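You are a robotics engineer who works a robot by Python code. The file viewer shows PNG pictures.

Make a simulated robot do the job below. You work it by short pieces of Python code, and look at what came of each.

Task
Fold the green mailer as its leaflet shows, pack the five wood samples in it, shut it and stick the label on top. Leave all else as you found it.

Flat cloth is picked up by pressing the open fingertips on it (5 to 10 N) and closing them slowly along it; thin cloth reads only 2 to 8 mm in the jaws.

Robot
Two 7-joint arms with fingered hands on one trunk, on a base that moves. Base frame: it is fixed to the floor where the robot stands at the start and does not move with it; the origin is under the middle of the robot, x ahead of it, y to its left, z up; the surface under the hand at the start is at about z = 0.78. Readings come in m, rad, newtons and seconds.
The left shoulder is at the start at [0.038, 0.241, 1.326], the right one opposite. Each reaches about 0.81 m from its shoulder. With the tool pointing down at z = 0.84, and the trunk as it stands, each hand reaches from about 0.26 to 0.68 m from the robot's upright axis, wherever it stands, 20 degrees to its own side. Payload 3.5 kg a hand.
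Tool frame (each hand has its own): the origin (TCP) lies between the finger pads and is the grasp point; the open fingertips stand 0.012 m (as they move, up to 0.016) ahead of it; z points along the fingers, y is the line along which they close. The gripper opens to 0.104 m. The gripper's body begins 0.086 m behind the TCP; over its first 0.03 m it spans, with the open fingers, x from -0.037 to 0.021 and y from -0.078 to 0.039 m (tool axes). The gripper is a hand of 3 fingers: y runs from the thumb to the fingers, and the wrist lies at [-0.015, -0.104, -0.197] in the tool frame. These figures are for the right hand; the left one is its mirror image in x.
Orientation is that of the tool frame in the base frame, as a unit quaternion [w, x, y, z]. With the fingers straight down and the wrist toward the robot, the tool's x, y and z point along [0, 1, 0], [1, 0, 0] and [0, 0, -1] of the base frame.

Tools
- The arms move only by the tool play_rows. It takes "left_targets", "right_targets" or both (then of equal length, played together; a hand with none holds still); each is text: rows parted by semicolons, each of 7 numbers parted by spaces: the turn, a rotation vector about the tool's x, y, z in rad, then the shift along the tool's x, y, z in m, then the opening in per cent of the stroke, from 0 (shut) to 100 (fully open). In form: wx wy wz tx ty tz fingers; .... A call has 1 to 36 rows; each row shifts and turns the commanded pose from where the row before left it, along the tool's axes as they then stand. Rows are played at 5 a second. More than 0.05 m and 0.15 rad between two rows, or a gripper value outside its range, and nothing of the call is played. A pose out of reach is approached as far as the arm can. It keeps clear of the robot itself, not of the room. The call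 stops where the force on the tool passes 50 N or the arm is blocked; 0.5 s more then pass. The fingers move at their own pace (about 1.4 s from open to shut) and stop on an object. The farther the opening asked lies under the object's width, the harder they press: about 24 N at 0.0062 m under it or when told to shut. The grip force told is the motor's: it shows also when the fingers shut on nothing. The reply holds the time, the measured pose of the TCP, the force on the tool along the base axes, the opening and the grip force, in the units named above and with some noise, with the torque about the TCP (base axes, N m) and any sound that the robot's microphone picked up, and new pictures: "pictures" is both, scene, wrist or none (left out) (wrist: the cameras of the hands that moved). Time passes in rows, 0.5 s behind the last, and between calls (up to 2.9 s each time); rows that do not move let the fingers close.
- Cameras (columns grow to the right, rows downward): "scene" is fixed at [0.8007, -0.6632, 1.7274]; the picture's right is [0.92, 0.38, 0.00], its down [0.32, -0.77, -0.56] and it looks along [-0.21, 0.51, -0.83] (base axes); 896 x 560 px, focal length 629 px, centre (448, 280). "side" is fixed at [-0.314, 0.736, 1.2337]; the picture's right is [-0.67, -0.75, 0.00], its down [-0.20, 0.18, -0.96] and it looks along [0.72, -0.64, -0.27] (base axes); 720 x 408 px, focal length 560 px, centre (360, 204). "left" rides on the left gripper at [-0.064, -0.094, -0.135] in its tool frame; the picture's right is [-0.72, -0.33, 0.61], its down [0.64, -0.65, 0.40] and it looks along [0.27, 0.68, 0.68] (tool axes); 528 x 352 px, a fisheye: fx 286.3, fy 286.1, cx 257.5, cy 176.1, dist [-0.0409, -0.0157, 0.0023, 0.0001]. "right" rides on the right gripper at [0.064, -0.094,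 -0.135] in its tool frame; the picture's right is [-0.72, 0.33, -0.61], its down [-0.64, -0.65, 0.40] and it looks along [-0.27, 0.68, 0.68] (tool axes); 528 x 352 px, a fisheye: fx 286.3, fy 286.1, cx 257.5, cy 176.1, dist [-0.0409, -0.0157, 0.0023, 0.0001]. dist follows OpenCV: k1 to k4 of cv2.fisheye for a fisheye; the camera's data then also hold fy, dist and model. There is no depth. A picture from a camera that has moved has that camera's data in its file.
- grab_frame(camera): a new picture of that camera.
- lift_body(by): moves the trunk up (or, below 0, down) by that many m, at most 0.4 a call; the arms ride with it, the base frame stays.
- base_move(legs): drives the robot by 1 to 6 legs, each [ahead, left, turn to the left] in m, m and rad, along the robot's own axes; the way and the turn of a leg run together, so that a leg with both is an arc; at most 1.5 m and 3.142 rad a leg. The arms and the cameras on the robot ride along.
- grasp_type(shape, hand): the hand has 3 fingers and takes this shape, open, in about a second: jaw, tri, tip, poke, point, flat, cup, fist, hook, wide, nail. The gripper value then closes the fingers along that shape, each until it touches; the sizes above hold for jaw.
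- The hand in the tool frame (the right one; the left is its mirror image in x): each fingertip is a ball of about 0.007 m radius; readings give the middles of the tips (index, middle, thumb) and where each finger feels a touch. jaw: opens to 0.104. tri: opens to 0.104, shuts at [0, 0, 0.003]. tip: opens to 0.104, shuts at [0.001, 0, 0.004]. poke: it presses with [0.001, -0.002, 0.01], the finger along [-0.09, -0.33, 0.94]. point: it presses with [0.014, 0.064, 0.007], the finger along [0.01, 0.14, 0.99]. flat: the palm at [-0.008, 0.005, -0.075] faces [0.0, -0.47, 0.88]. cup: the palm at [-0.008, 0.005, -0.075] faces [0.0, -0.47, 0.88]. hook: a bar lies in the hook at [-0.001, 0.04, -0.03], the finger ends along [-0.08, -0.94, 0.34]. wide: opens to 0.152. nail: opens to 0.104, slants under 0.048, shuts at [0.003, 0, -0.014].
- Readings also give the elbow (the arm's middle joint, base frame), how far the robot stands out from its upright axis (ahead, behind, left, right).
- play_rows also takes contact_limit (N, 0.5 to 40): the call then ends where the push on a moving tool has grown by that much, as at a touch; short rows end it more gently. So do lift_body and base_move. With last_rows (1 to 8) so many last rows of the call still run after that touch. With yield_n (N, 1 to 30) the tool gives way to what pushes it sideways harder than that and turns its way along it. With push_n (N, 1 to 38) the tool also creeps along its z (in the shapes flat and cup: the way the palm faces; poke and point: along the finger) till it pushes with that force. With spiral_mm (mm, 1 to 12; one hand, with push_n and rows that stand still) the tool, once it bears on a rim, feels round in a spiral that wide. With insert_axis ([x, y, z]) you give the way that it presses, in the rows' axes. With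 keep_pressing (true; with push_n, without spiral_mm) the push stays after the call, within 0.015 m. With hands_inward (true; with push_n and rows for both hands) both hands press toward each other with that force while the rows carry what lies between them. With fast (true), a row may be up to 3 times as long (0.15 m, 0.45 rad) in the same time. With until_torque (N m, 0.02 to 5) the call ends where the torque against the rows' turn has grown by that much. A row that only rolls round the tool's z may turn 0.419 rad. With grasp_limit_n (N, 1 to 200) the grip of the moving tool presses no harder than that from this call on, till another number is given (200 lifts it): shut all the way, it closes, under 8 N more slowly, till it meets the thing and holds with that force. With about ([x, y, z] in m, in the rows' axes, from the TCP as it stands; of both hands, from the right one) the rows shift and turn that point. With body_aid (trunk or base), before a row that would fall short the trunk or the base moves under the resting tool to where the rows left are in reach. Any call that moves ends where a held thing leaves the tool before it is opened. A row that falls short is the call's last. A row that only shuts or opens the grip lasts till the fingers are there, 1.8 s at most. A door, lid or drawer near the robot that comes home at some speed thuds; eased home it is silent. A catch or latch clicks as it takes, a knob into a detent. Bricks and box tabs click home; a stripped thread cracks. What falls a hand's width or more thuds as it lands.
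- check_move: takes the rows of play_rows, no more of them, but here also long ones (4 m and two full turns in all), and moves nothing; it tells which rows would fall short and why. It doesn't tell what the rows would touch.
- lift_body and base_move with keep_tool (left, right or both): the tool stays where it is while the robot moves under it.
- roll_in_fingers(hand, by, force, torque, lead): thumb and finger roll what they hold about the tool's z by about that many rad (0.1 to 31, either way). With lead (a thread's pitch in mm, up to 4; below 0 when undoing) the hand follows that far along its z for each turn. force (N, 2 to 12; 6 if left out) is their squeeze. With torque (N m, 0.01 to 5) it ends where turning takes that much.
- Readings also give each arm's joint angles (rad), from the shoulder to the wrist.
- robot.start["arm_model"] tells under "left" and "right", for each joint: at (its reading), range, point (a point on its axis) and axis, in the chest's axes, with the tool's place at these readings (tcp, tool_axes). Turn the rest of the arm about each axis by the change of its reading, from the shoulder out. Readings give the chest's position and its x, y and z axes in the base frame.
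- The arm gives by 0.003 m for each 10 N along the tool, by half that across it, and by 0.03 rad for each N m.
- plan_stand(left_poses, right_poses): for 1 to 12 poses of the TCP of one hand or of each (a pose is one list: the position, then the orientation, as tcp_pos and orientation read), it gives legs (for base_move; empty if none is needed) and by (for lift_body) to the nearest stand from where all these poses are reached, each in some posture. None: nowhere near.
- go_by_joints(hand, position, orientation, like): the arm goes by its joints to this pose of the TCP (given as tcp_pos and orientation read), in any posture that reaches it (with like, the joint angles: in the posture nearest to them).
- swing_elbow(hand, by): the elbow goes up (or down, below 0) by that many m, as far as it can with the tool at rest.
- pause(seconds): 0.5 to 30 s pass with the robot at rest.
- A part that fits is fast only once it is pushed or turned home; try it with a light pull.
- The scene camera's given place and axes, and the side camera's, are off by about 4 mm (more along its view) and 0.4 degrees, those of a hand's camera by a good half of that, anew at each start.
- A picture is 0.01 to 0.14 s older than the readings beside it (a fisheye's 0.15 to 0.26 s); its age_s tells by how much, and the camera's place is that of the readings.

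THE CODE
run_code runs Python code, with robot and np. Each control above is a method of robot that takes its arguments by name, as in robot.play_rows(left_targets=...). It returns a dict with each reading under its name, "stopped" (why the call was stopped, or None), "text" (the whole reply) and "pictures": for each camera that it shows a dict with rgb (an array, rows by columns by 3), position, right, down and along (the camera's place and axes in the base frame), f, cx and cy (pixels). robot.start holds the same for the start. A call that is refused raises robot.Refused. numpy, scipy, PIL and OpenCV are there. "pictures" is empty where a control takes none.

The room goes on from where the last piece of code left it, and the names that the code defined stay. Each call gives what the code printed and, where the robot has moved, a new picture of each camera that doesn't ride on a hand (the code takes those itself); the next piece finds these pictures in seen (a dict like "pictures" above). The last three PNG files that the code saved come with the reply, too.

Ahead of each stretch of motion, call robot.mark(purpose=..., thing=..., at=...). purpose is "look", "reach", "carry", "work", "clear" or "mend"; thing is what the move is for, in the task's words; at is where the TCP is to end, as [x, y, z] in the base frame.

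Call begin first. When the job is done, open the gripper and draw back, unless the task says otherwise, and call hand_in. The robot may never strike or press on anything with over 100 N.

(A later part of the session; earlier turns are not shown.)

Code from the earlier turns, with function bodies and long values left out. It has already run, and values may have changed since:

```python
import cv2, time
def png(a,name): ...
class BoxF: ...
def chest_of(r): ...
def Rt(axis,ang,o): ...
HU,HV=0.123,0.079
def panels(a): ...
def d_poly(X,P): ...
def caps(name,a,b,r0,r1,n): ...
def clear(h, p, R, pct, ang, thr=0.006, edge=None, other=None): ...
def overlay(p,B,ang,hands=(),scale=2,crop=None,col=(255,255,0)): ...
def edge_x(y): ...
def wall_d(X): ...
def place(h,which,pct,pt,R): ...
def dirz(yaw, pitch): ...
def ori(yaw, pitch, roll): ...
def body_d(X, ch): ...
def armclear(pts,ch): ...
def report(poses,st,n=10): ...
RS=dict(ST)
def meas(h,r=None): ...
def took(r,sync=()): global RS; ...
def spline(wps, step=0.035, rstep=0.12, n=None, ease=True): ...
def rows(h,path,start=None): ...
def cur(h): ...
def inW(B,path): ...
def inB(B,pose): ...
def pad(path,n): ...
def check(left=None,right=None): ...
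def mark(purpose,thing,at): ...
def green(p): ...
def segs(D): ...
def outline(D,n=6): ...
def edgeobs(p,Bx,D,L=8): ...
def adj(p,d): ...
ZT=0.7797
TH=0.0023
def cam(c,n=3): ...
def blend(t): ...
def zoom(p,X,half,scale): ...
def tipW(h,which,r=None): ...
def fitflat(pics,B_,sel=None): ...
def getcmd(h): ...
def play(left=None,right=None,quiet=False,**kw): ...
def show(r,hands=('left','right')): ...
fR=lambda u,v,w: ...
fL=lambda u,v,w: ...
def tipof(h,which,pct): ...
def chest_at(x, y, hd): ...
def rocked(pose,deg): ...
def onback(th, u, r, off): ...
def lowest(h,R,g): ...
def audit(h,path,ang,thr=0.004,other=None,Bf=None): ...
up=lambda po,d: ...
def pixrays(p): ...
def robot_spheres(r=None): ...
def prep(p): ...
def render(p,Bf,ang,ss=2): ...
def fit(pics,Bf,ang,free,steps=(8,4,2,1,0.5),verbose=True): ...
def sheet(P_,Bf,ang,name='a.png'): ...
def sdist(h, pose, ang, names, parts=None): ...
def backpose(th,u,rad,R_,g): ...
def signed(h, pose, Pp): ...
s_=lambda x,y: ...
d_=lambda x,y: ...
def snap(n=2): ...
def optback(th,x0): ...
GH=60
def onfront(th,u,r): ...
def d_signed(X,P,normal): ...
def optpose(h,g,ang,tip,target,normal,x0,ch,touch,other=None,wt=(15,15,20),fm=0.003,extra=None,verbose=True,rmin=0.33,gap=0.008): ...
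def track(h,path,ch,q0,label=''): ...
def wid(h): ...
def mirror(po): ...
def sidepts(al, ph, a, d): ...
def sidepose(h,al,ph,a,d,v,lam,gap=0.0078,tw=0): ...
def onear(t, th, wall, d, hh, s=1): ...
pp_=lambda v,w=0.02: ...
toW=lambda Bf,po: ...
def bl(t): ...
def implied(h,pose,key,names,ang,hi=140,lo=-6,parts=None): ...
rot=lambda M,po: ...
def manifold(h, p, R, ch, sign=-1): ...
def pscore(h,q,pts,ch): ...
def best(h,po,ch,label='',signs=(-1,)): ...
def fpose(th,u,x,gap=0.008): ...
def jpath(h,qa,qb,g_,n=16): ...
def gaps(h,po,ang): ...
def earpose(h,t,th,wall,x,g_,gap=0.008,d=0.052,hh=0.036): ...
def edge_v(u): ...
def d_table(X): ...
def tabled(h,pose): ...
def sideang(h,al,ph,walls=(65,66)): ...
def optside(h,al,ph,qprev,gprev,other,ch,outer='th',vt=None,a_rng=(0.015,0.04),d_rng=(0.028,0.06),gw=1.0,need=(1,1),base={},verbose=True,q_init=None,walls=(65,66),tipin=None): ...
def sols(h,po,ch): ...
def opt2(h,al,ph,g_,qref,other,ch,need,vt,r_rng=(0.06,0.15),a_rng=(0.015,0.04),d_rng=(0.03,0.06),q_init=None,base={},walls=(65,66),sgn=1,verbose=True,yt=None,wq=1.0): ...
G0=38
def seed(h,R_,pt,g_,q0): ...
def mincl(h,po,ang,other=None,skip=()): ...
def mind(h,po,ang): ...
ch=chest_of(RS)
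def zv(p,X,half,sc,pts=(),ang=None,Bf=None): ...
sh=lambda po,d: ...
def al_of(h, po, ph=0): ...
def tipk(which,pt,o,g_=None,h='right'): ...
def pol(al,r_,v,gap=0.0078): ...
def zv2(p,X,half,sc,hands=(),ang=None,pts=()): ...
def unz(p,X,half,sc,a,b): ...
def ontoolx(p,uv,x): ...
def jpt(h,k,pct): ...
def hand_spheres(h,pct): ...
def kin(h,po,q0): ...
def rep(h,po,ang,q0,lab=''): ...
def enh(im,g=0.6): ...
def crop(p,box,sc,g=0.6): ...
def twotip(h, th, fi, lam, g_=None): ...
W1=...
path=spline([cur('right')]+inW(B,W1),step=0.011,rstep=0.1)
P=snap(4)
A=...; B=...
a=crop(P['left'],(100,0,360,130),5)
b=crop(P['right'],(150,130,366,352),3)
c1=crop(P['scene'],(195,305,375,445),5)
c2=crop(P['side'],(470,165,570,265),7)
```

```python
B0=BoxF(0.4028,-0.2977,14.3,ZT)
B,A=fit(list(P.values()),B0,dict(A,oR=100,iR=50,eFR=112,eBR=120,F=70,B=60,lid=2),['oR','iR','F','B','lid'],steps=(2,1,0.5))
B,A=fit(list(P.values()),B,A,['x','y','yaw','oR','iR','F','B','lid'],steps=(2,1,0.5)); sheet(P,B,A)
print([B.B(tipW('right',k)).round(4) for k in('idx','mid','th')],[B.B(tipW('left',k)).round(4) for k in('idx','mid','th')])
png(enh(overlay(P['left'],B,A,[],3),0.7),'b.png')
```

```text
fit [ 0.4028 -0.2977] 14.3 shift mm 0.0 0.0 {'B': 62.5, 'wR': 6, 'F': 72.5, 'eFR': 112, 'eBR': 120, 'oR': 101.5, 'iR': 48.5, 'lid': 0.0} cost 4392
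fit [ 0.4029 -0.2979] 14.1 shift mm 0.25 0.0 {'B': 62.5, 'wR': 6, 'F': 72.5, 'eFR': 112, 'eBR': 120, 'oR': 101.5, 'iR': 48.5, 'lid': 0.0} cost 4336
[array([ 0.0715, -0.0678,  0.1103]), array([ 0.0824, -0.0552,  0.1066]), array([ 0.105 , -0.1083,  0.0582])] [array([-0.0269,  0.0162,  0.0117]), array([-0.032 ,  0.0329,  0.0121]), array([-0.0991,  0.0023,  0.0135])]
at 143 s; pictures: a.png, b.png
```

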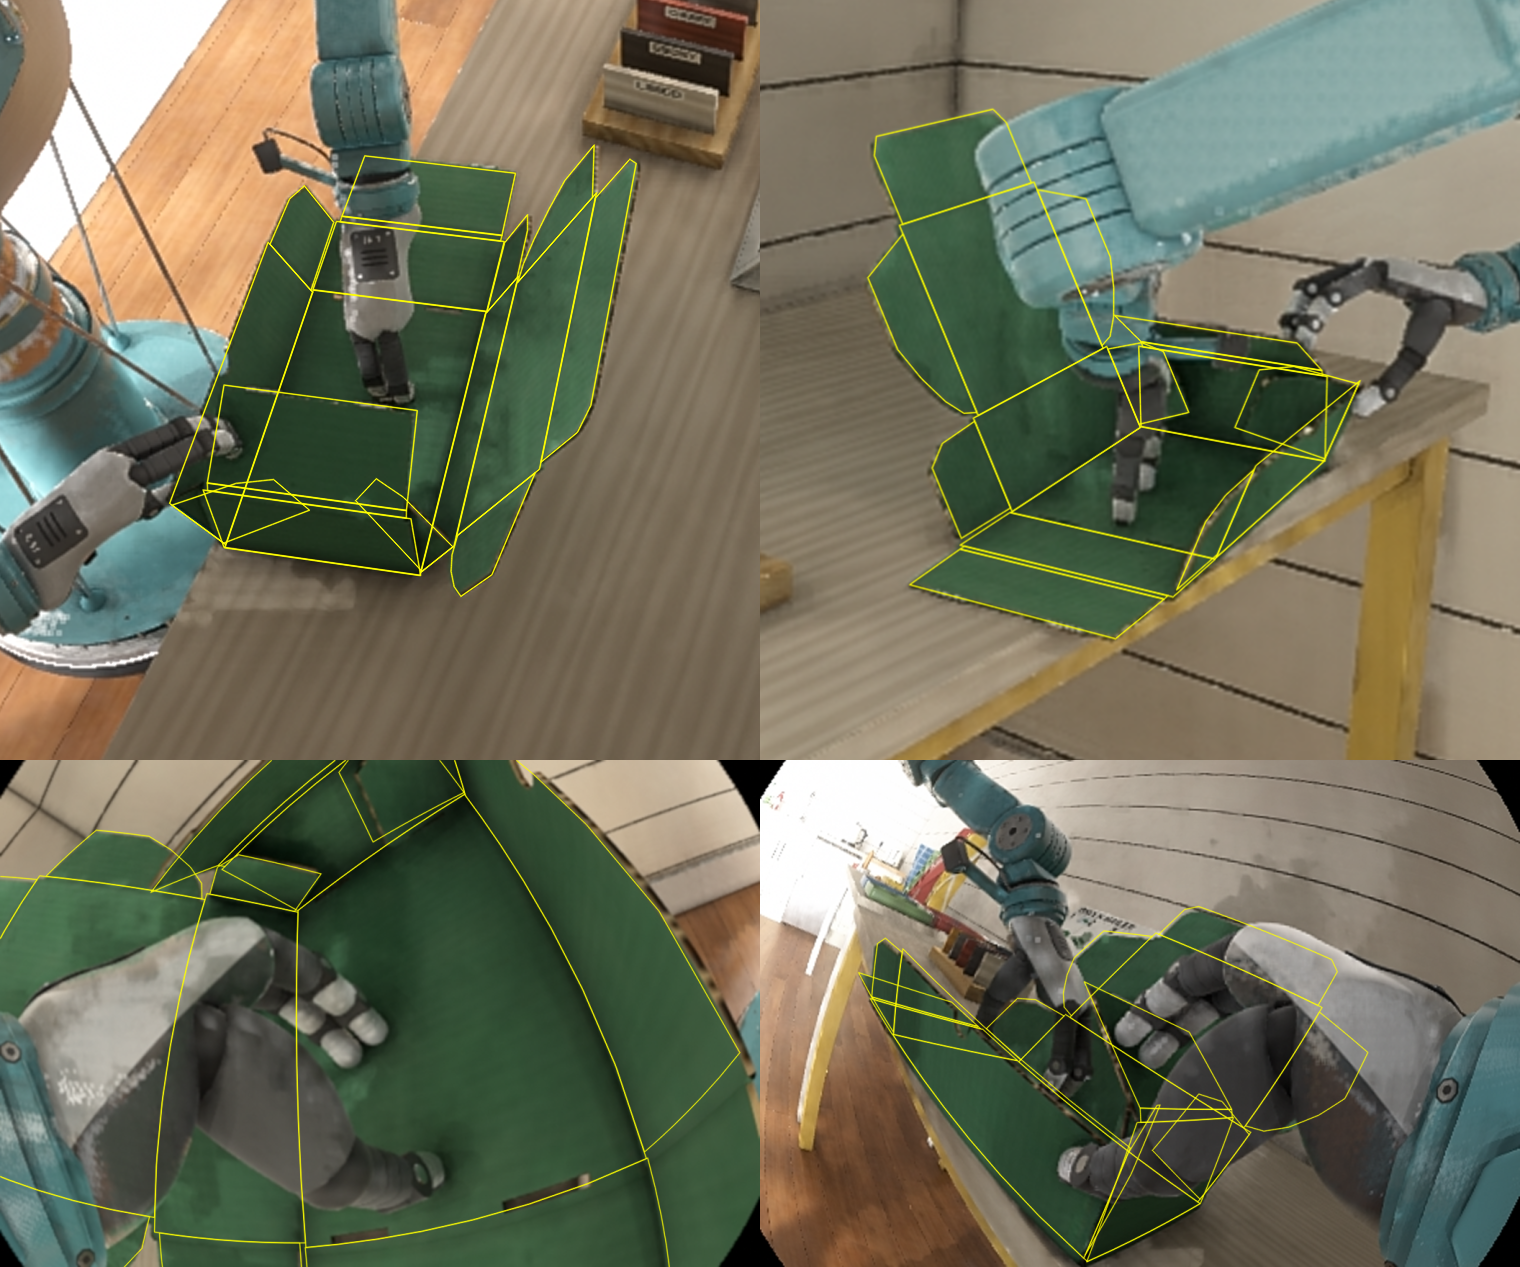

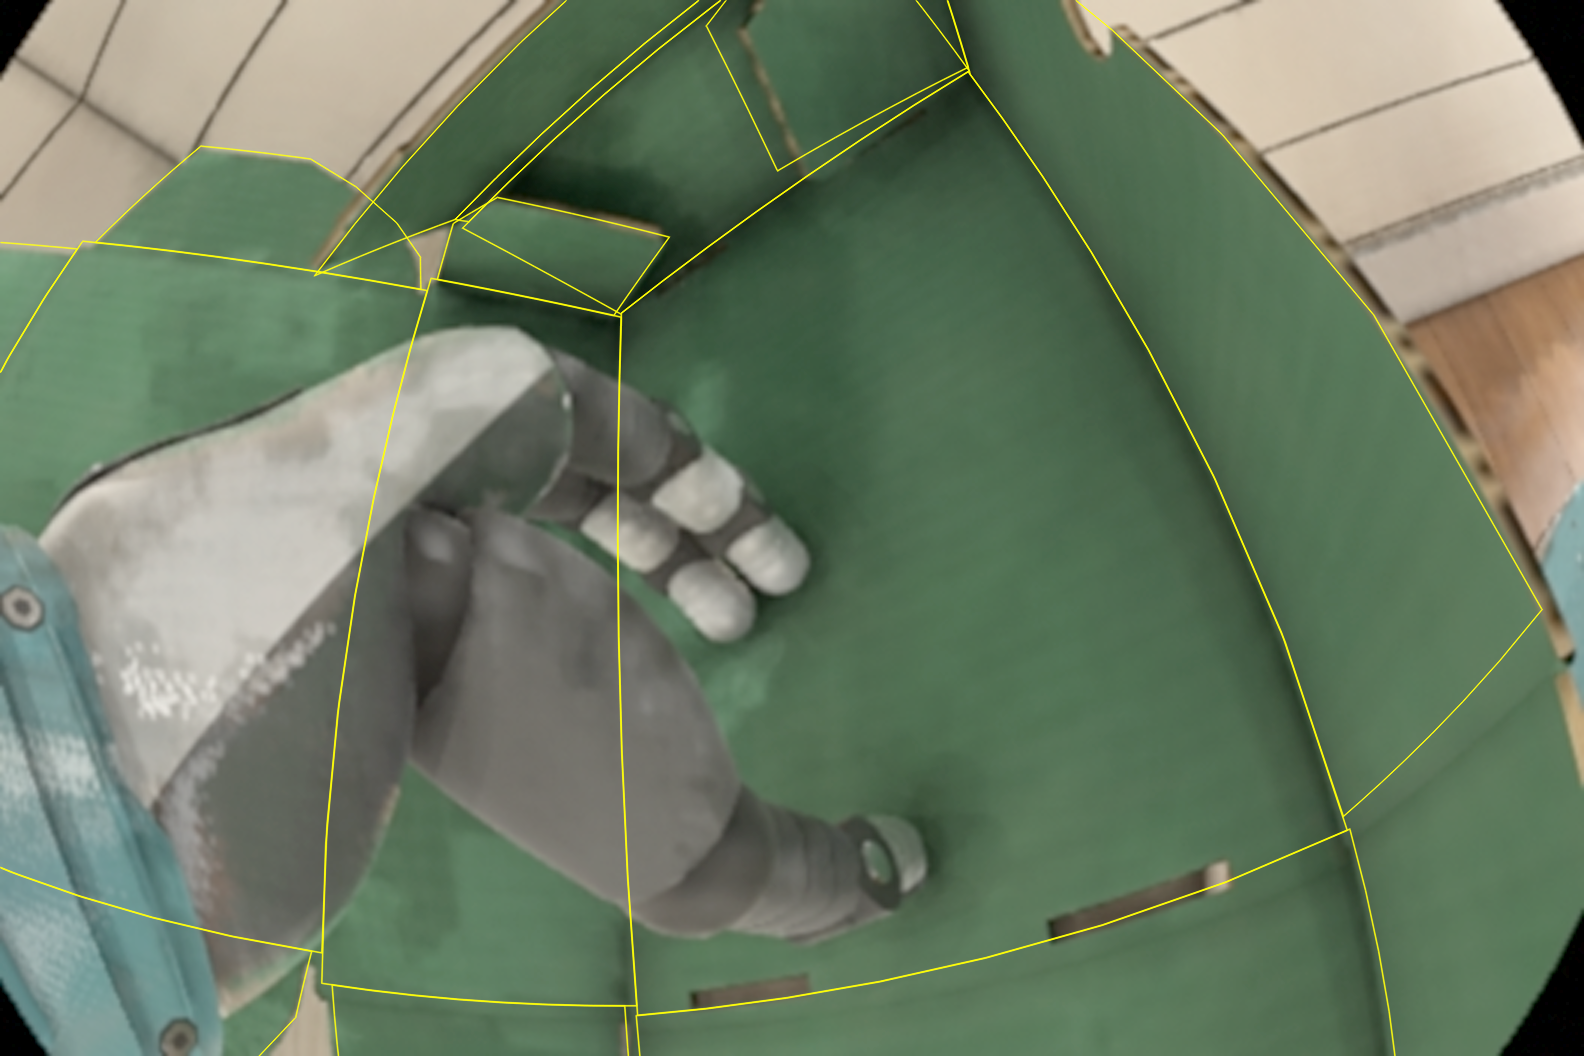

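```python
o=B.W([-0.003,0,0]); B=BoxF(o[0],o[1],14.1,ZT); oth=inB(B,meas('left')+(60,)); ch=chest_of(RS)
c0=inB(B,cur('right')); print('cmd tips',[(c0[0]+c0[1]@tipof('right',k,G0)).round(4) for k in('idx','mid','th')],c0[1].round(2))
def elbow_range(h,po,sg=1):
    p,R,_=toW(B,po); m=manifold(h,p,R,ch,sg); m=sorted(m,key=lambda t:t[0][2])
    for q,pts in m[::2]: print('   ',q.round(2),'wall %.2f z %.2f'%(wall_d(pts[3]),pts[3][2]))
Wd=[twotip('right',(0.110,-0.107,0.058),(0.094,-0.056,0.106),24),twotip('right',(0.111,-0.0925,0.060),(0.094,-0.041,0.107),24)]
for po in Wd: print([(po[0]+po[1]@tipof('right',k,G0)).round(4) for k in('idx','mid','th')])
elbow_range('right',Wd[1])
print(RS['right_joint angles'],wall_d(RS['right_elbow']))
```

```text
cmd tips [array([ 0.0746, -0.0667,  0.1098]), array([ 0.0849, -0.0537,  0.1056]), array([ 0.1085, -0.1047,  0.058 ])] [[-0.65 -0.41 -0.64]
 [-0.72  0.59  0.36]
 [ 0.23  0.7  -0.68]]
[array([ 0.0874, -0.0606,  0.1092]), array([ 0.1002, -0.0502,  0.104 ]), array([ 0.11 , -0.107,  0.058])]
[array([ 0.0875, -0.0456,  0.1102]), array([ 0.1001, -0.0351,  0.105 ]), array([ 0.111 , -0.0925,  0.06  ])]
    [ 1.55  0.99 -2.56  1.88  1.53  0.9  -0.04] wall 0.12 z 1.17
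    [ 1.37  1.1  -2.29  1.88  1.42  0.76 -0.02] wall 0.11 z 1.15
    [ 1.15  1.16 -2.    1.88  1.31  0.64  0.02] wall 0.10 z 1.13
    [ 0.92  1.19 -1.72  1.88  1.2   0.55  0.08] wall 0.10 z 1.12
    [ 0.69  1.19 -1.44  1.88  1.07  0.46  0.16] wall 0.10 z 1.10
    [ 0.48  1.16 -1.18  1.88  0.9   0.39  0.27] wall 0.10 z 1.09
    [ 0.32  1.13 -0.96  1.88  0.68  0.33  0.45] wall 0.11 z 1.07
    [ 0.19  1.08 -0.79  1.88  0.43  0.29  0.66] wall 0.11 z 1.06
    [ 0.11  1.03 -0.67  1.88  0.15  0.27  0.9 ] wall 0.12 z 1.05
    [ 0.04  0.98 -0.56  1.88 -0.13  0.27  1.15] wall 0.13 z 1.03
    [-0.01  0.93 -0.46  1.88 -0.41  0.29  1.4 ] wall 0.13 z 1.02
    [-0.07  0.85 -0.36  1.88 -0.7   0.33  1.64] wall 0.15 z 1.01
    [-0.11  0.75 -0.24  1.88 -0.98  0.42  1.85] wall 0.17 z 0.99
    [-0.14  0.59 -0.09  1.88 -1.23  0.57  2.01] wall 0.20 z 0.97
    [-0.15  0.4   0.07  1.88 -1.43  0.78  2.09] wall 0.25 z 0.94
    [-0.11  0.18  0.24  1.88 -1.6   1.01  2.11] wall 0.31 z 0.92
    [-0.04 -0.03  0.41  1.88 -1.74  1.25  2.08] wall 0.37 z 0.91
    [ 0.07 -0.22  0.6   1.88 -1.89  1.48  2.02] wall 0.42 z 0.92
    [ 0.21 -0.38  0.81  1.88 -2.03  1.68  1.94] wall 0.46 z 0.93
[0.063, 0.96, -0.524, 1.799, -0.45, 0.518, 1.382] 0.13018926852091747
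at 143 s; pictures: none, as the robot has not moved
```

```python
Wd=[twotip('right',(0.111,-0.105,0.058),(0.093,-0.054,0.105),28)]
path=spline([cur('right')]+inW(B,Wd),step=0.005,rstep=0.06); print(len(path))
mark('mend','green mailer (right side wall)',path[-1][0])
r=play(right=path+[path[-1]]*2)
def Fb(h,r=None):
    r=r or RS; return (B.R.T@np.array(r.get(h+'_mean force',r[h+'_wrist_force']))).round(1)
print('F box',Fb('right'),Fb('left'))
P=snap(3); B_,A=fit(list(P.values()),B,dict(A,oR=90,iR=62,F=76),['oR','iR','F','B','lid'],steps=(4,2,1,0.5)); sheet(P,B,dict(A,eFR=95,eBR=110))
print([B.B(tipW('right',k)).round(4) for k in('idx','mid','th')])
```

```text
4
t 144.7 stopped: None
  left p [ 0.3976 -0.233   0.7957] dcmd mm [ 3.8 -1.8 13.6] drot [ 0.002 -0.002  0.005] F [4.0, 0.3, 20.6] T [0.38, 0.22, 0.06] w 0.0578 0.0
     q [1.216, 0.374, -1.655, 1.452, 1.124, -0.628, 0.033] elbow [0.2038, 0.0818, 1.0825] wall 0.94
  right p [ 0.3491 -0.4141  0.867 ] dcmd mm [0.3 0.3 2.2] drot [ 0.006 -0.002  0.002] F [-1.9, 0.2, 2.3] T [0.07, 0.01, -0.06] w 0.0565 0.0
     q [-0.017, 0.937, -0.463, 1.831, -0.377, 0.417, 1.403] elbow [0.0299, -0.7404, 1.0241] wall 0.13
  * left_mean force : [3.15, 0.21, 20.84]
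  * left_touch : [None, [0.0075, 0.0357, 0.0119], [-0.0029, -0.0395, 0.011]]
     rel [None, array([-4.5, -1.5,  7.7]), array([-4.6, -3.6,  8.8])]
  * right_mean force : [-2.35, -0.59, 2.15]
  * right_touch : [[0.0106, 0.0384, 0.0112], None, [-0.0039, -0.0312, 0.0036]]
     rel [array([5. , 2.3, 7. ]), None, array([-3.2,  4.8,  0.4])]
F box [-0.  -2.4  2.2] [ 0.6  3.1 20.8]
fit [ 0.4021 -0.295 ] 14.1 shift mm 0.0 0.0 {'B': 62.5, 'wR': 6, 'F': 75.5, 'eFR': 112, 'eBR': 120, 'oR': 95.5, 'iR': 52.5, 'lid': -1.2} cost 4811
[array([ 0.0863, -0.0572,  0.1108]), array([ 0.0984, -0.0465,  0.1054]), array([ 0.1105, -0.1036,  0.0607])]
at 145 s; pictures: scene, side, a.png
```

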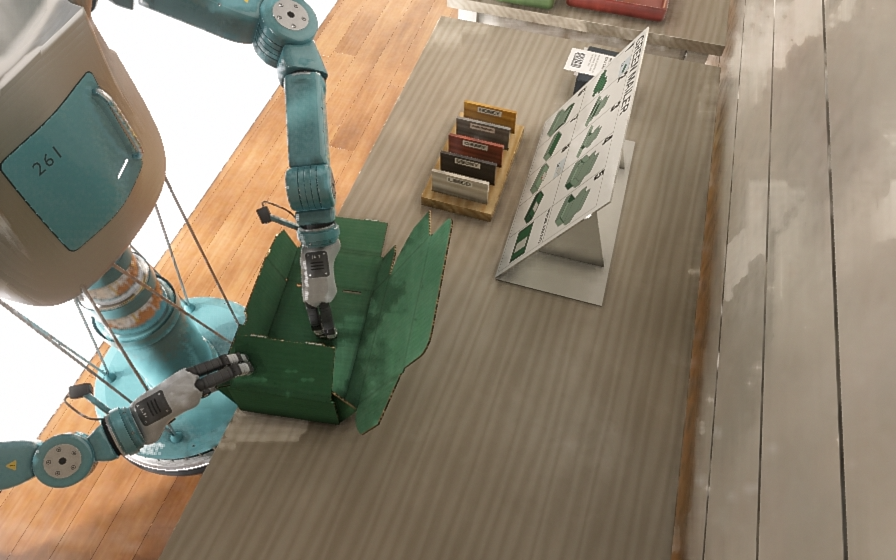

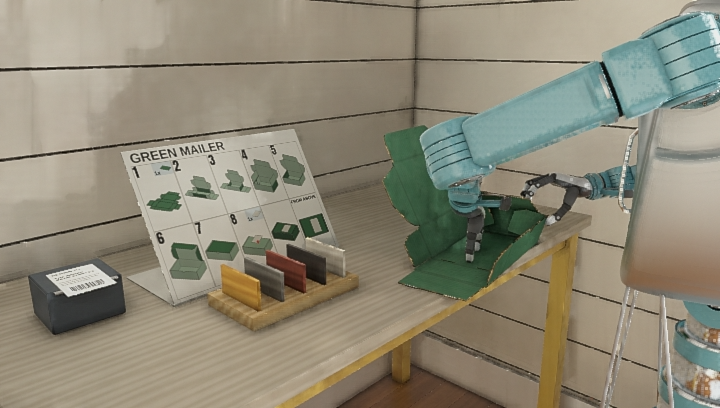

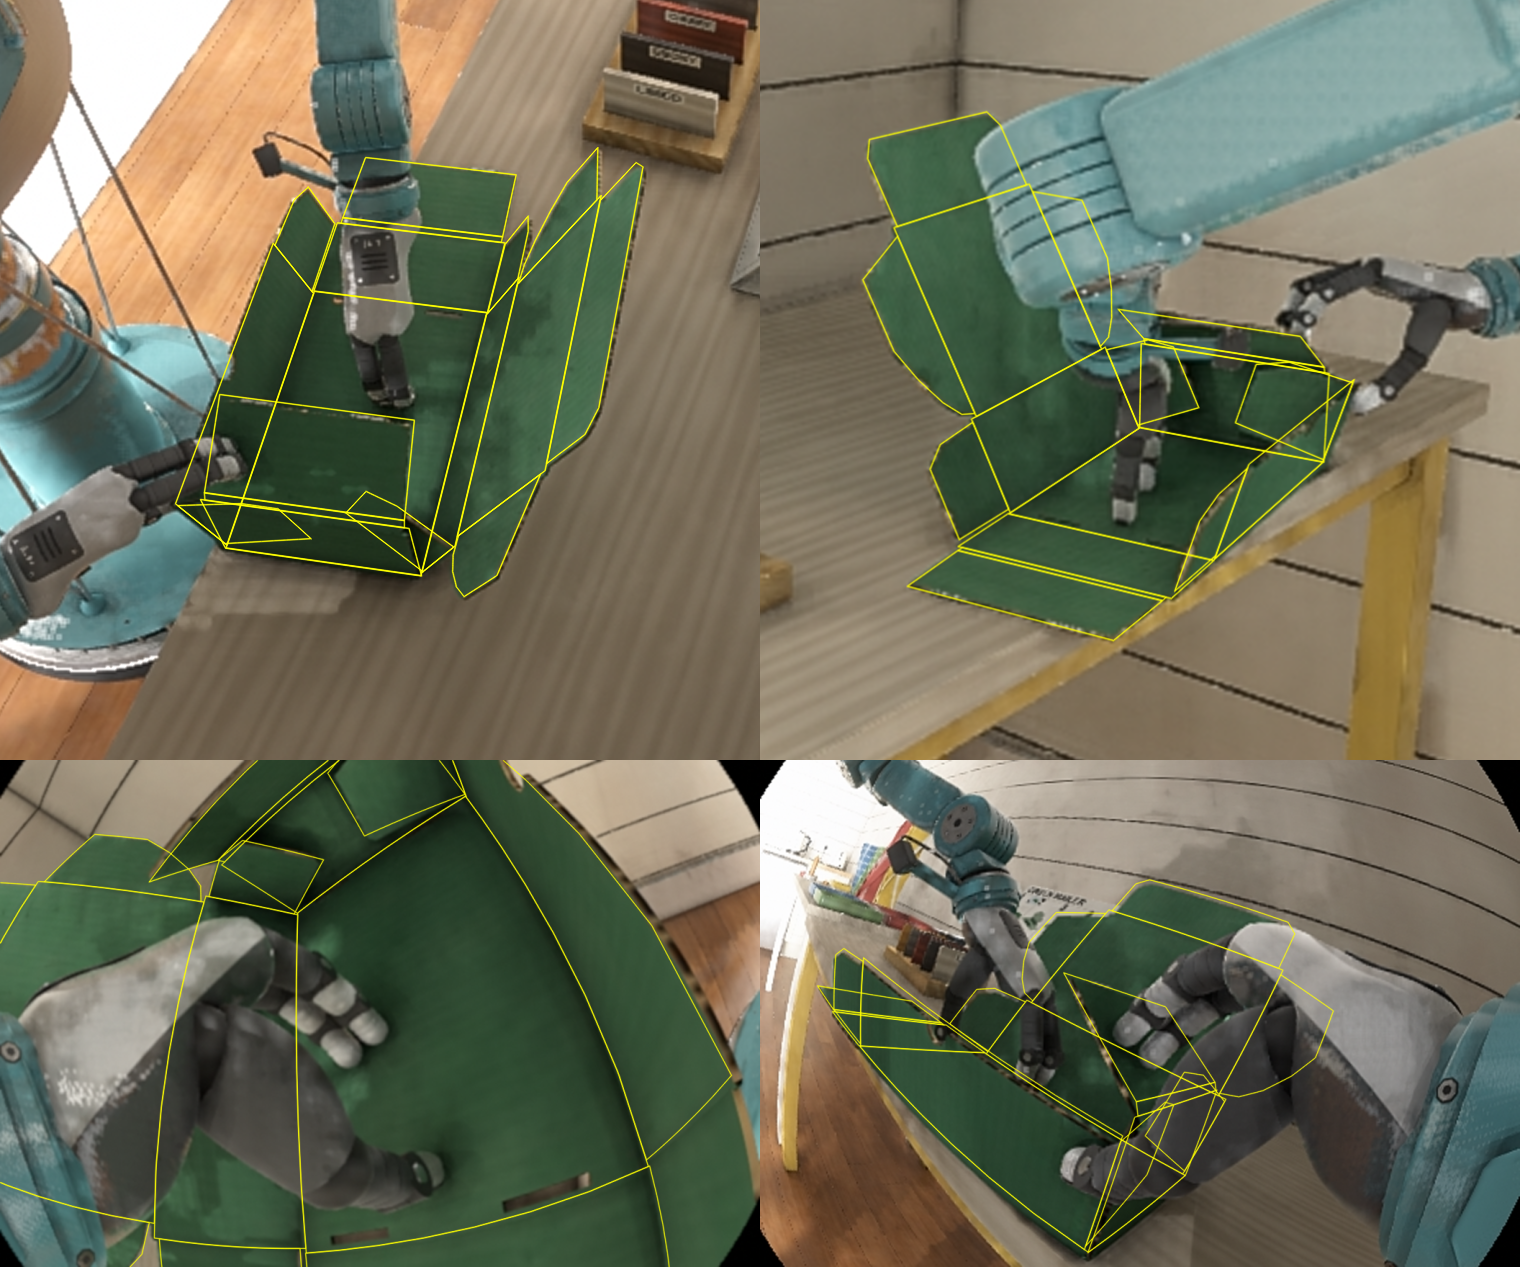

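```python
Wd=[twotip('right',(0.114,-0.101,0.056),(0.097,-0.049,0.101),31),twotip('right',(0.114,-0.0935,0.054),(0.097,-0.041,0.099),31)]
for po in Wd: print([(po[0]+po[1]@tipof('right',k,G0)).round(4) for k in('idx','mid','th')])
path=spline([cur('right')]+inW(B,Wd),step=0.004,rstep=0.06); print(len(path))
mark('work','green mailer (front wall)',path[-1][0])
r=play(right=path+[path[-1]]*2)
print('F box',Fb('right'),Fb('left'))
P=snap(3); B_,A=fit(list(P.values()),B,dict(A,oR=91,iR=66,F=83),['oR','iR','F','B','lid'],steps=(4,2,1,0.5)); sheet(P,B,dict(A,eFR=92,eBR=110))
print([B.B(tipW('right',k)).round(4) for k in('idx','mid','th')])
```

```text
[array([ 0.0909, -0.0532,  0.1056]), array([ 0.1022, -0.0422,  0.0988]), array([ 0.114, -0.101,  0.056])]
[array([ 0.091 , -0.0454,  0.1034]), array([ 0.1023, -0.0344,  0.0965]), array([ 0.114 , -0.0935,  0.054 ])]
5
t 146.6 stopped: None
  left p [ 0.3976 -0.233   0.7957] dcmd mm [ 3.8 -1.8 13.6] drot [ 0.002 -0.004  0.005] F [3.0, 0.6, 20.7] T [0.38, 0.17, 0.05] w 0.0578 0.7
     q [1.216, 0.374, -1.655, 1.452, 1.124, -0.627, 0.033] elbow [0.2038, 0.0818, 1.0825] wall 0.94
  right p [ 0.3626 -0.4166  0.8624] dcmd mm [ 0.8 -1.8  2.5] drot [ 0.005 -0.002  0.   ] F [-5.4, -4.5, 5.0] T [0.08, 0.1, -0.13] w 0.0577 0.0
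     q [0.066, 0.942, -0.522, 1.768, -0.37, 0.442, 1.466] elbow [0.046, -0.7386, 1.0288] wall 0.13
  * left_mean force : [3.52, 0.27, 20.77]
  * left_touch : [None, [0.0082, 0.0357, 0.0122], [-0.0027, -0.0397, 0.0113]]
     rel [None, array([-3.8, -1.5,  8. ]), array([-4.4, -3.8,  9.1])]
  * right_mean force : [-4.91, -2.64, 4.34]
  * right_touch : [[0.0076, 0.037, 0.0105], [-0.007, 0.0349, 0.0122], [-0.0014, -0.0322, 0.0051]]
     rel [array([1.1, 2.6, 6.9]), array([ 4. , -1. ,  9.3]), array([-2.4,  4.6,  2.5])]
F box [ 1.4 -5.4  4.3] [ 0.6  3.5 20.8]
fit [ 0.4021 -0.295 ] 14.1 shift mm 0.0 0.0 {'B': 62.5, 'wR': 6, 'F': 82.5, 'eFR': 112, 'eBR': 120, 'oR': 96.5, 'iR': 52.5, 'lid': -1.2} cost 4444
[array([ 0.0927, -0.0458,  0.1052]), array([ 0.1052, -0.0346,  0.0999]), array([ 0.1151, -0.094 ,  0.0574])]
at 147 s; pictures: scene, side, a.png
```

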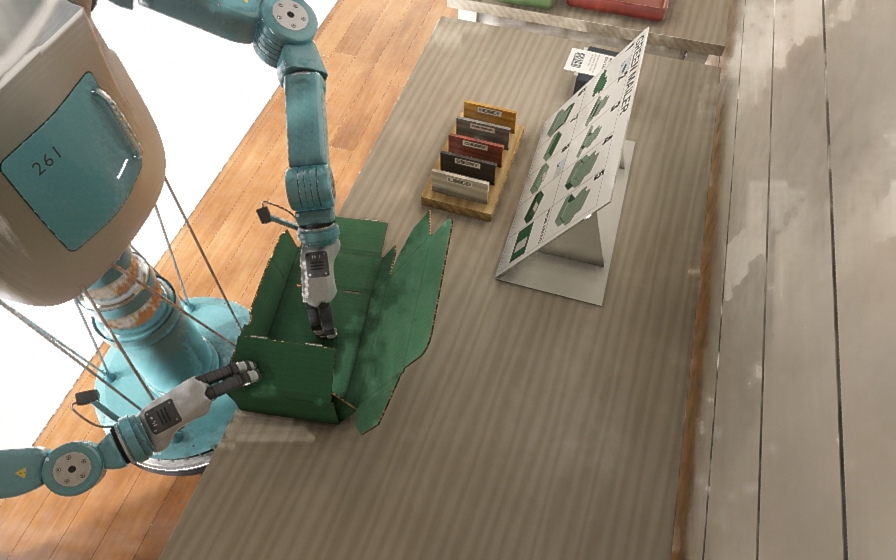

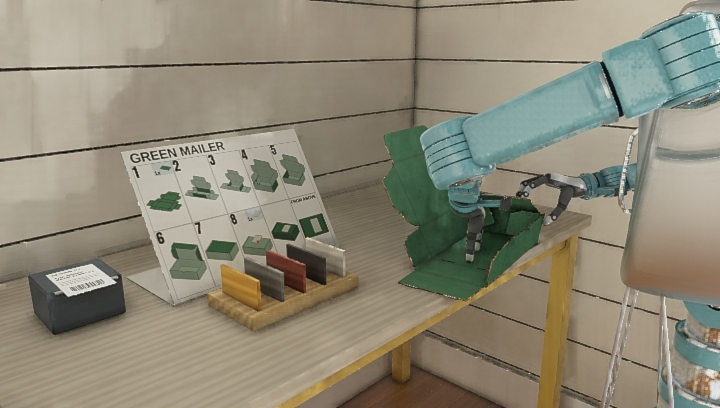

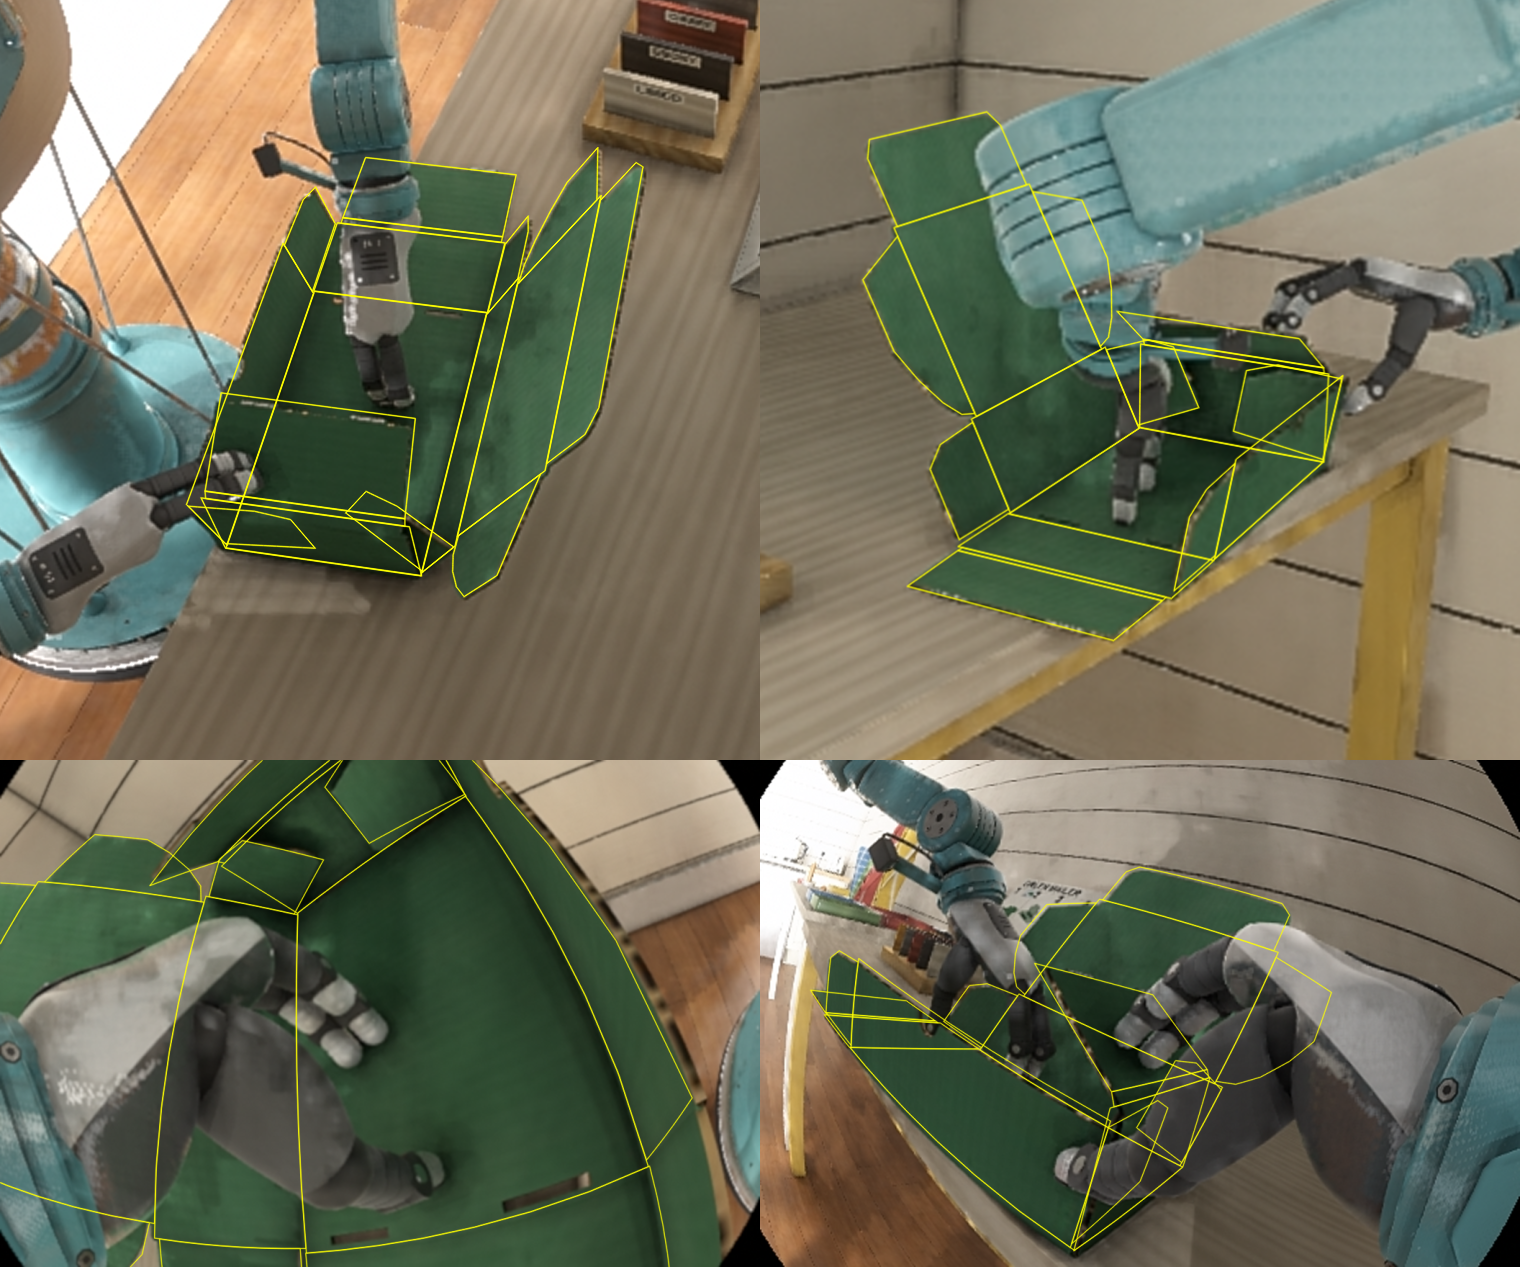

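```python
getcmd('left'); cl=inB(B,cur('left')); print(cl[0],cl[1].round(2))
def lidtop(W_,lam,tau):
    e=lambda t:np.array([np.cos(np.radians(t)),np.sin(np.radians(t))])
    T=np.array([HV,0.001])+0.0755*e(W_)+0.1545*e(W_+lam)+0.07*e(W_+lam+tau); return T,e(W_+lam+tau),e(W_+lam+tau-90)
def hookL(W_,lam,tau,u,o,depth=0.026,gap=0.0095):
    T,t,n=lidtop(W_,lam,tau); f=T-depth*t+gap*n; R_=ori(*o); return (place('left','fing',GH,[u,f[0],f[1]],R_),R_,GH)
othR=inB(B,meas('right')+(G0,)); oth=othR
ql=np.array(RS['left_joint angles'])
for o in [(25,55,0),(35,60,0),(20,65,10),(30,55,15)]:
    q=ql
    for s in (0,0.5,1):
        ang=dict(A,B=62.5+25*s,lid=-1+27*s,tuck=5*s,eFR=92,eBR=100)
        q=rep('left',hookL(ang['B'],ang['lid'],ang['tuck'],-0.03,o,gap=0.015 if s==0 else 0.0095),ang,q,str((o,s)))
```

```text
[-0.0639  0.0075  0.0026] [[-0.28  0.96  0.01]
 [ 0.96  0.28  0.  ]
 [ 0.    0.01 -1.  ]]
((25, 55, 0), 0) [-0.042  0.191  0.217] [ 1.09  0.27 -1.12  1.5  -0.   -0.89  1.02] e 0.000 wall 0.91/0.68 body 0.16 | idx2-tuck -9 th3-lid 7 th3-wL 52
((25, 55, 0), 0.5) [-0.042  0.084  0.254] [ 1.03  0.32 -1.13  1.97 -0.06 -1.29  1.05] e 0.000 wall 0.92/0.67 body 0.12 | idx2-tuck -8 idx3-lid 36 th3-wL 68
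((25, 55, 0), 1) [-0.042 -0.023  0.243] [ 0.91  0.27 -1.27  2.26 -0.26 -1.59  1.08] e 0.000 wall 0.91/0.65 body 0.03 | idx3-tuck -2 mid3-lid 34 mid3-wL 83
((35, 60, 0), 0) [-0.048  0.192  0.219] [ 1.22  0.36 -1.21  1.46  0.36 -0.74  0.83] e 0.000 wall 0.93/0.72 body 0.19 | idx2-tuck -9 th3-lid 8 th3-wL 41
((35, 60, 0), 0.5) [-0.048  0.085  0.256] [ 1.22  0.46 -1.25  1.96  0.26 -1.1   1.05] e 0.000 wall 0.96/0.70 body 0.14 | idx2-tuck -9 idx3-lid 35 th3-wL 58
((35, 60, 0), 1) [-0.048 -0.022  0.246] [ 1.12  0.43 -1.33  2.29  0.07 -1.43  1.16] e 0.000 wall 0.95/0.68 body 0.05 | idx3-tuck -3 mid3-lid 34 th3-wL 78
((20, 65, 10), 0) [-0.046  0.19   0.223] [ 1.31  0.29 -1.28  1.44  0.36 -0.95  0.9 ] e 0.000 wall 0.91/0.68 body 0.18 | idx2-tuck -8 th3-lid 15 th3-wL 46
((20, 65, 10), 0.5) [-0.046  0.083  0.26 ] [ 1.36  0.38 -1.34  1.92  0.33 -1.31  1.11] e 0.000 wall 0.94/0.67 body 0.14 | idx2-tuck -10 idx3-lid 35 th3-wL 65
((20, 65, 10), 1) [-0.046 -0.024  0.249] [ 1.29  0.32 -1.42  2.24  0.2  -1.65  1.26] e 0.000 wall 0.92/0.65 body 0.05 | idx3-tuck -3 mid3-lid 34 mid3-wL 83
((30, 55, 15), 0) [-0.053  0.197  0.217] [ 1.25  0.41 -1.28  1.45  0.33 -0.56  0.73] e 0.000 wall 0.95/0.73 body 0.19 | idx3-tuck -9 th3-lid -5 th3-wL 27
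((30, 55, 15), 0.5) [-0.053  0.09   0.254] [ 1.23  0.53 -1.3   1.96  0.2  -0.94  0.92] e 0.000 wall 0.98/0.72 body 0.15 | idx3-tuck -9 th3-lid 27 th3-wL 43
((30, 55, 15), 1) [-0.053 -0.016  0.243] [ 1.1   0.51 -1.36  2.3   0.   -1.26  1.01] e 0.000 wall 0.97/0.70 body 0.06 | idx2-tuck -5 mid3-lid 35 th3-wL 62
at 147 s; pictures: scene, side
```

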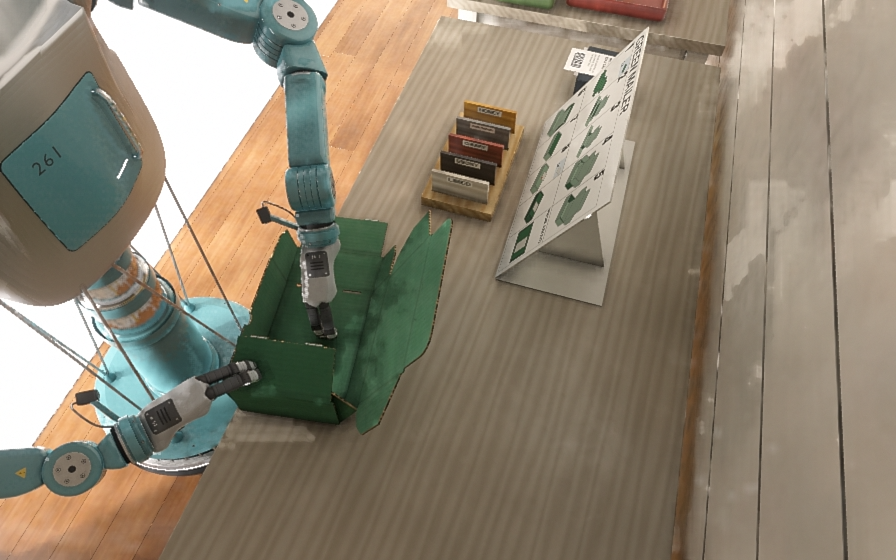

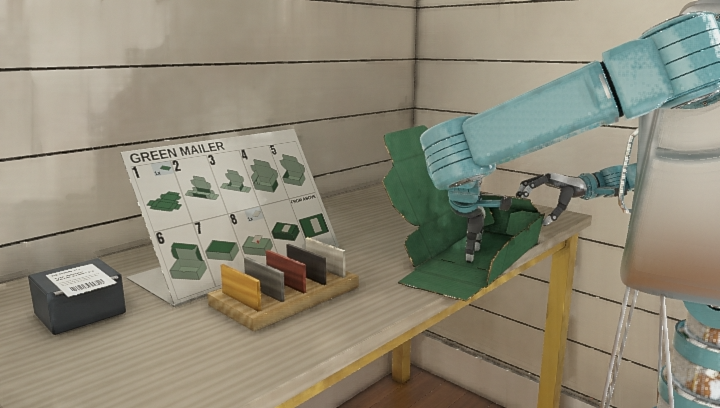

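```python
def hookL(W_,lam,tau,u,o,depth=0.021,gap=0.0):
    T,t,n=lidtop(W_,lam,tau); f=T-depth*t+0.05*n; R_=ori(*o); p=place('left','idx',GH,[u,f[0],f[1]],R_); n3=np.array([0,*n])
    N,C,r=hand_spheres('left',GH); m=np.array([x[:3] in('idx','mid') for x in N]); Pp=panels(dict(B=W_,lid=lam,tuck=tau))['tuck']
    for i in range(60):
        d=(d_poly(p+C[m]@R_.T,Pp)-r[m]-TH/2).min()
        if d<gap+0.0003: break
        p=p-n3*min(d-gap,0.01)
    return (p,R_,GH)
def lidang(s): return dict(A,B=62.5+25*s,lid=-1+27*s,tuck=5*s,eFR=92,eBR=100)
def hk(s,gap=0.0):
    a=lidang(s); return hookL(a['B'],a['lid'],a['tuck'],-0.04-0.015*s,(32+12*s,72-14*s,0),gap=gap)
q=ql
for s in (0,0.33,0.66,1): q=rep('left',hk(s),lidang(s),q,str(s))
h0=hk(0,0.008)
WL=[sh(inB(B,meas('left')+(GH,)),[0,0,0.035]),(np.array([-0.062,0.055,0.18]),ori(55,80,0),GH),(np.array([-0.06,0.125,0.285]),ori(40,74,0),GH),(np.array([-0.059,0.185,0.305]),ori(33,72,0),GH),sh(h0,[0,0.010,0.035]),h0]
pL=spline([cur('left')]+inW(B,WL),step=0.035); print(len(pL))
for po in pL: b=inB(B,po); print(b[0].round(3),mincl('left',b,lidang(0),othR))
track('left',pL,ch,ql); check(left=pL)
```

```text
0 [-0.065  0.212  0.223] [ 1.43  0.32 -1.34  1.28  0.72 -0.83  0.72] e 0.000 wall 0.92/0.71 body 0.19 | th3-tuck -1 th3-lid -1 th3-wL 22
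0.33 [-0.071  0.137  0.257] [ 1.4   0.49 -1.32  1.74  0.58 -0.96  0.9 ] e 0.000 wall 0.97/0.72 body 0.19 | idx2-tuck 0 th3-lid 21 th3-wL 31
0.66 [-0.077  0.06   0.265] [ 1.32  0.61 -1.31  2.09  0.42 -1.05  1.04] e 0.000 wall 1.00/0.73 body 0.14 | idx2-tuck 0 th3-lid 38 th3-wL 43
1 [-0.083 -0.015  0.248] [ 1.17  0.69 -1.35  2.36  0.16 -1.1   1.13] e 0.000 wall 1.02/0.74 body 0.07 | idx3-tuck -0 mid3-lid 37 th3-wL 55
17
[-0.063  0.008  0.023] mid3-floor 7 mid3-table 9 th3-oL 20
[-0.061  0.01   0.044] mid3-floor 28 mid3-table 31 th3-oL 36
[-0.061  0.013  0.067] mid1-iR 51 th3-floor 52 th3-table 54
[-0.061  0.019  0.093] mid1-iR 53 mid3-B 64 mid3-lid 65
[-0.061  0.029  0.121] idx2-iR 58 mid3-lid 67 mid3-B 69
[-0.062  0.042  0.151] mid3-lid 69 idx3-iR 72 mid3-B 84
[-0.062  0.056  0.183] mid3-lid 71 mid2-tuck 87 idx3-iR 90
[-0.062  0.073  0.217] mid3-lid 71 mid3-tuck 75 mid3-wL 101
[-0.061  0.093  0.252] mid3-tuck 69 mid3-lid 71 mid3-wL 101
[-0.06   0.116  0.278] mid3-tuck 61 mid3-lid 78 mid3-wL 108
[-0.059  0.145  0.295] mid3-tuck 44 mid3-lid 88 th3-wL 103
[-0.059  0.177  0.304] mid3-tuck 37 th3-lid 85 th3-wL 95
[-0.06   0.203  0.298] idx3-tuck 33 th3-lid 71 th3-wL 83
[-0.063  0.225  0.277] th3-tuck 13 th3-lid 48 th3-wL 62
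[-0.065  0.236  0.254] th3-tuck -7 th3-lid 30 th3-wL 45
[-0.065  0.234  0.235] th3-tuck -7 th3-lid 14 th3-wL 33
[-0.065  0.226  0.215] th3-tuck -9 th3-lid -4 th3-wL 21
 err 0.000 margin 0.68 wall 0.91 body 0.18 elbow z 1.10 q [ 1.66  0.28 -1.77  1.18  0.9  -0.59  0.93]
every row is in reach
left fingertips at the last pose, as now bent (base frame): [[0.639, -0.194, 1.002], [0.644, -0.177, 1.002], [0.574, -0.166, 0.981]]
at 147 s; pictures: scene, side
```

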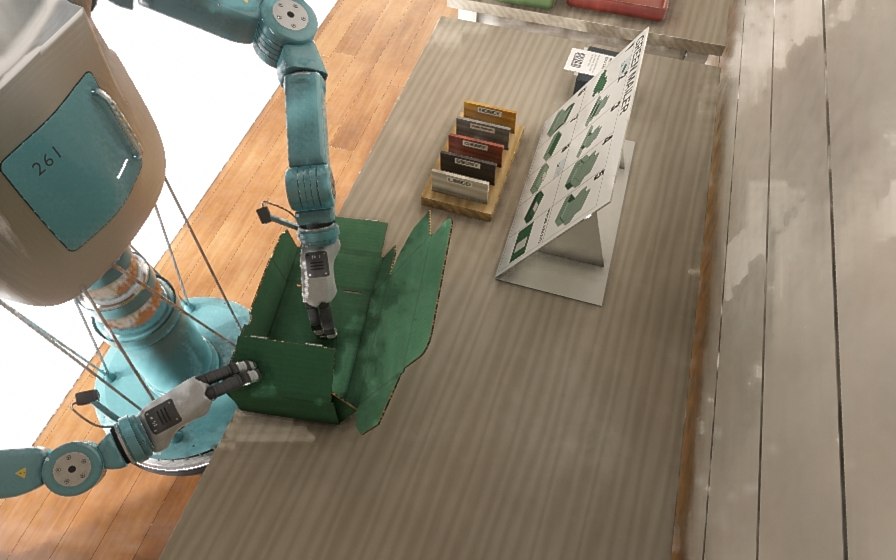

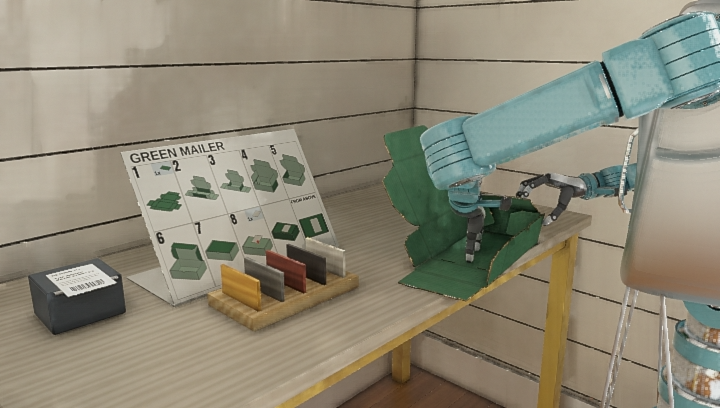

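```python
def tipL(which,pt,o,g_=GH): R_=ori(*o); return (place('left',which,g_,pt,R_),R_,g_)
print([lidtop(lidang(s)['B'],lidang(s)['lid'],lidang(s)['tuck'])[0].round(3) for s in (0,0.2,0.4,0.6,0.8,1)])
WL=[sh(inB(B,meas('left')+(GH,)),[0,0,0.035]),(np.array([-0.062,0.05,0.17]),ori(55,80,0),GH),tipL('idx',[-0.035,0.15,0.28],(40,73,0)),tipL('idx',[-0.035,0.215,0.292],(33,70,0)),tipL('idx',[-0.035,0.234,0.275],(32,70,0)),tipL('idx',[-0.035,0.231,0.25],(32,70,0))]
pL=spline([cur('left')]+inW(B,WL),step=0.03); print(len(pL))
for po in pL[-9:]: b=inB(B,po); print(b[0].round(3),mincl('left',b,lidang(0),othR))
WP=[tipL('idx',[-0.036,0.19,0.262],(33,68,0)),tipL('idx',[-0.04,0.135,0.272],(36,66,0)),tipL('idx',[-0.045,0.075,0.275],(40,62,0))]
for po,s in zip(WP,(0.17,0.38,0.62)): print(mincl('left',po,lidang(s),othR))
pP=spline([pL[-1]]+inW(B,WP),step=0.022); print(len(pP))
track('left',pL+pP,ch,ql); check(left=pL+pP)
```

```text
[array([0.221, 0.265]), array([0.176, 0.285]), array([0.129, 0.296]), array([0.081, 0.299]), array([0.033, 0.293]), array([-0.013,  0.28 ])]
17
[-0.063  0.074  0.217] mid3-lid 70 mid3-tuck 74 mid3-wL 99
[-0.063  0.093  0.245] mid3-tuck 67 mid3-lid 67 mid3-wL 96
[-0.064  0.113  0.265] mid3-tuck 58 mid3-lid 68 mid3-wL 98
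[-0.063  0.135  0.275] mid3-tuck 43 mid3-lid 69 th3-wL 95
[-0.062  0.161  0.28 ] mid3-tuck 23 th3-lid 74 th3-wL 81
[-0.06   0.183  0.282] mid3-tuck 16 th3-lid 61 th3-wL 72
[-0.06   0.202  0.274] idx3-tuck 12 th3-lid 46 th3-wL 61
[-0.06   0.206  0.258] idx3-tuck 5 th3-lid 30 th3-wL 47
[-0.06   0.203  0.24 ] idx2-tuck -1 th3-lid 16 th3-wL 36
idx2-tuck -7 th3-lid 24 th3-wL 39
idx2-tuck -9 th3-lid 38 th3-wL 47
idx2-tuck -4 mid3-lid 36 th3-wL 55
9
 err 0.000 margin 0.41 wall 0.93 body 0.13 elbow z 1.10 q [ 1.36  0.61 -1.39  2.11  0.37 -1.04  1.13]
every row is in reach
left fingertips at the last pose, as now bent (base frame): [[0.464, -0.233, 1.053], [0.472, -0.217, 1.053], [0.409, -0.198, 1.021]]
at 147 s; pictures: scene, side
```

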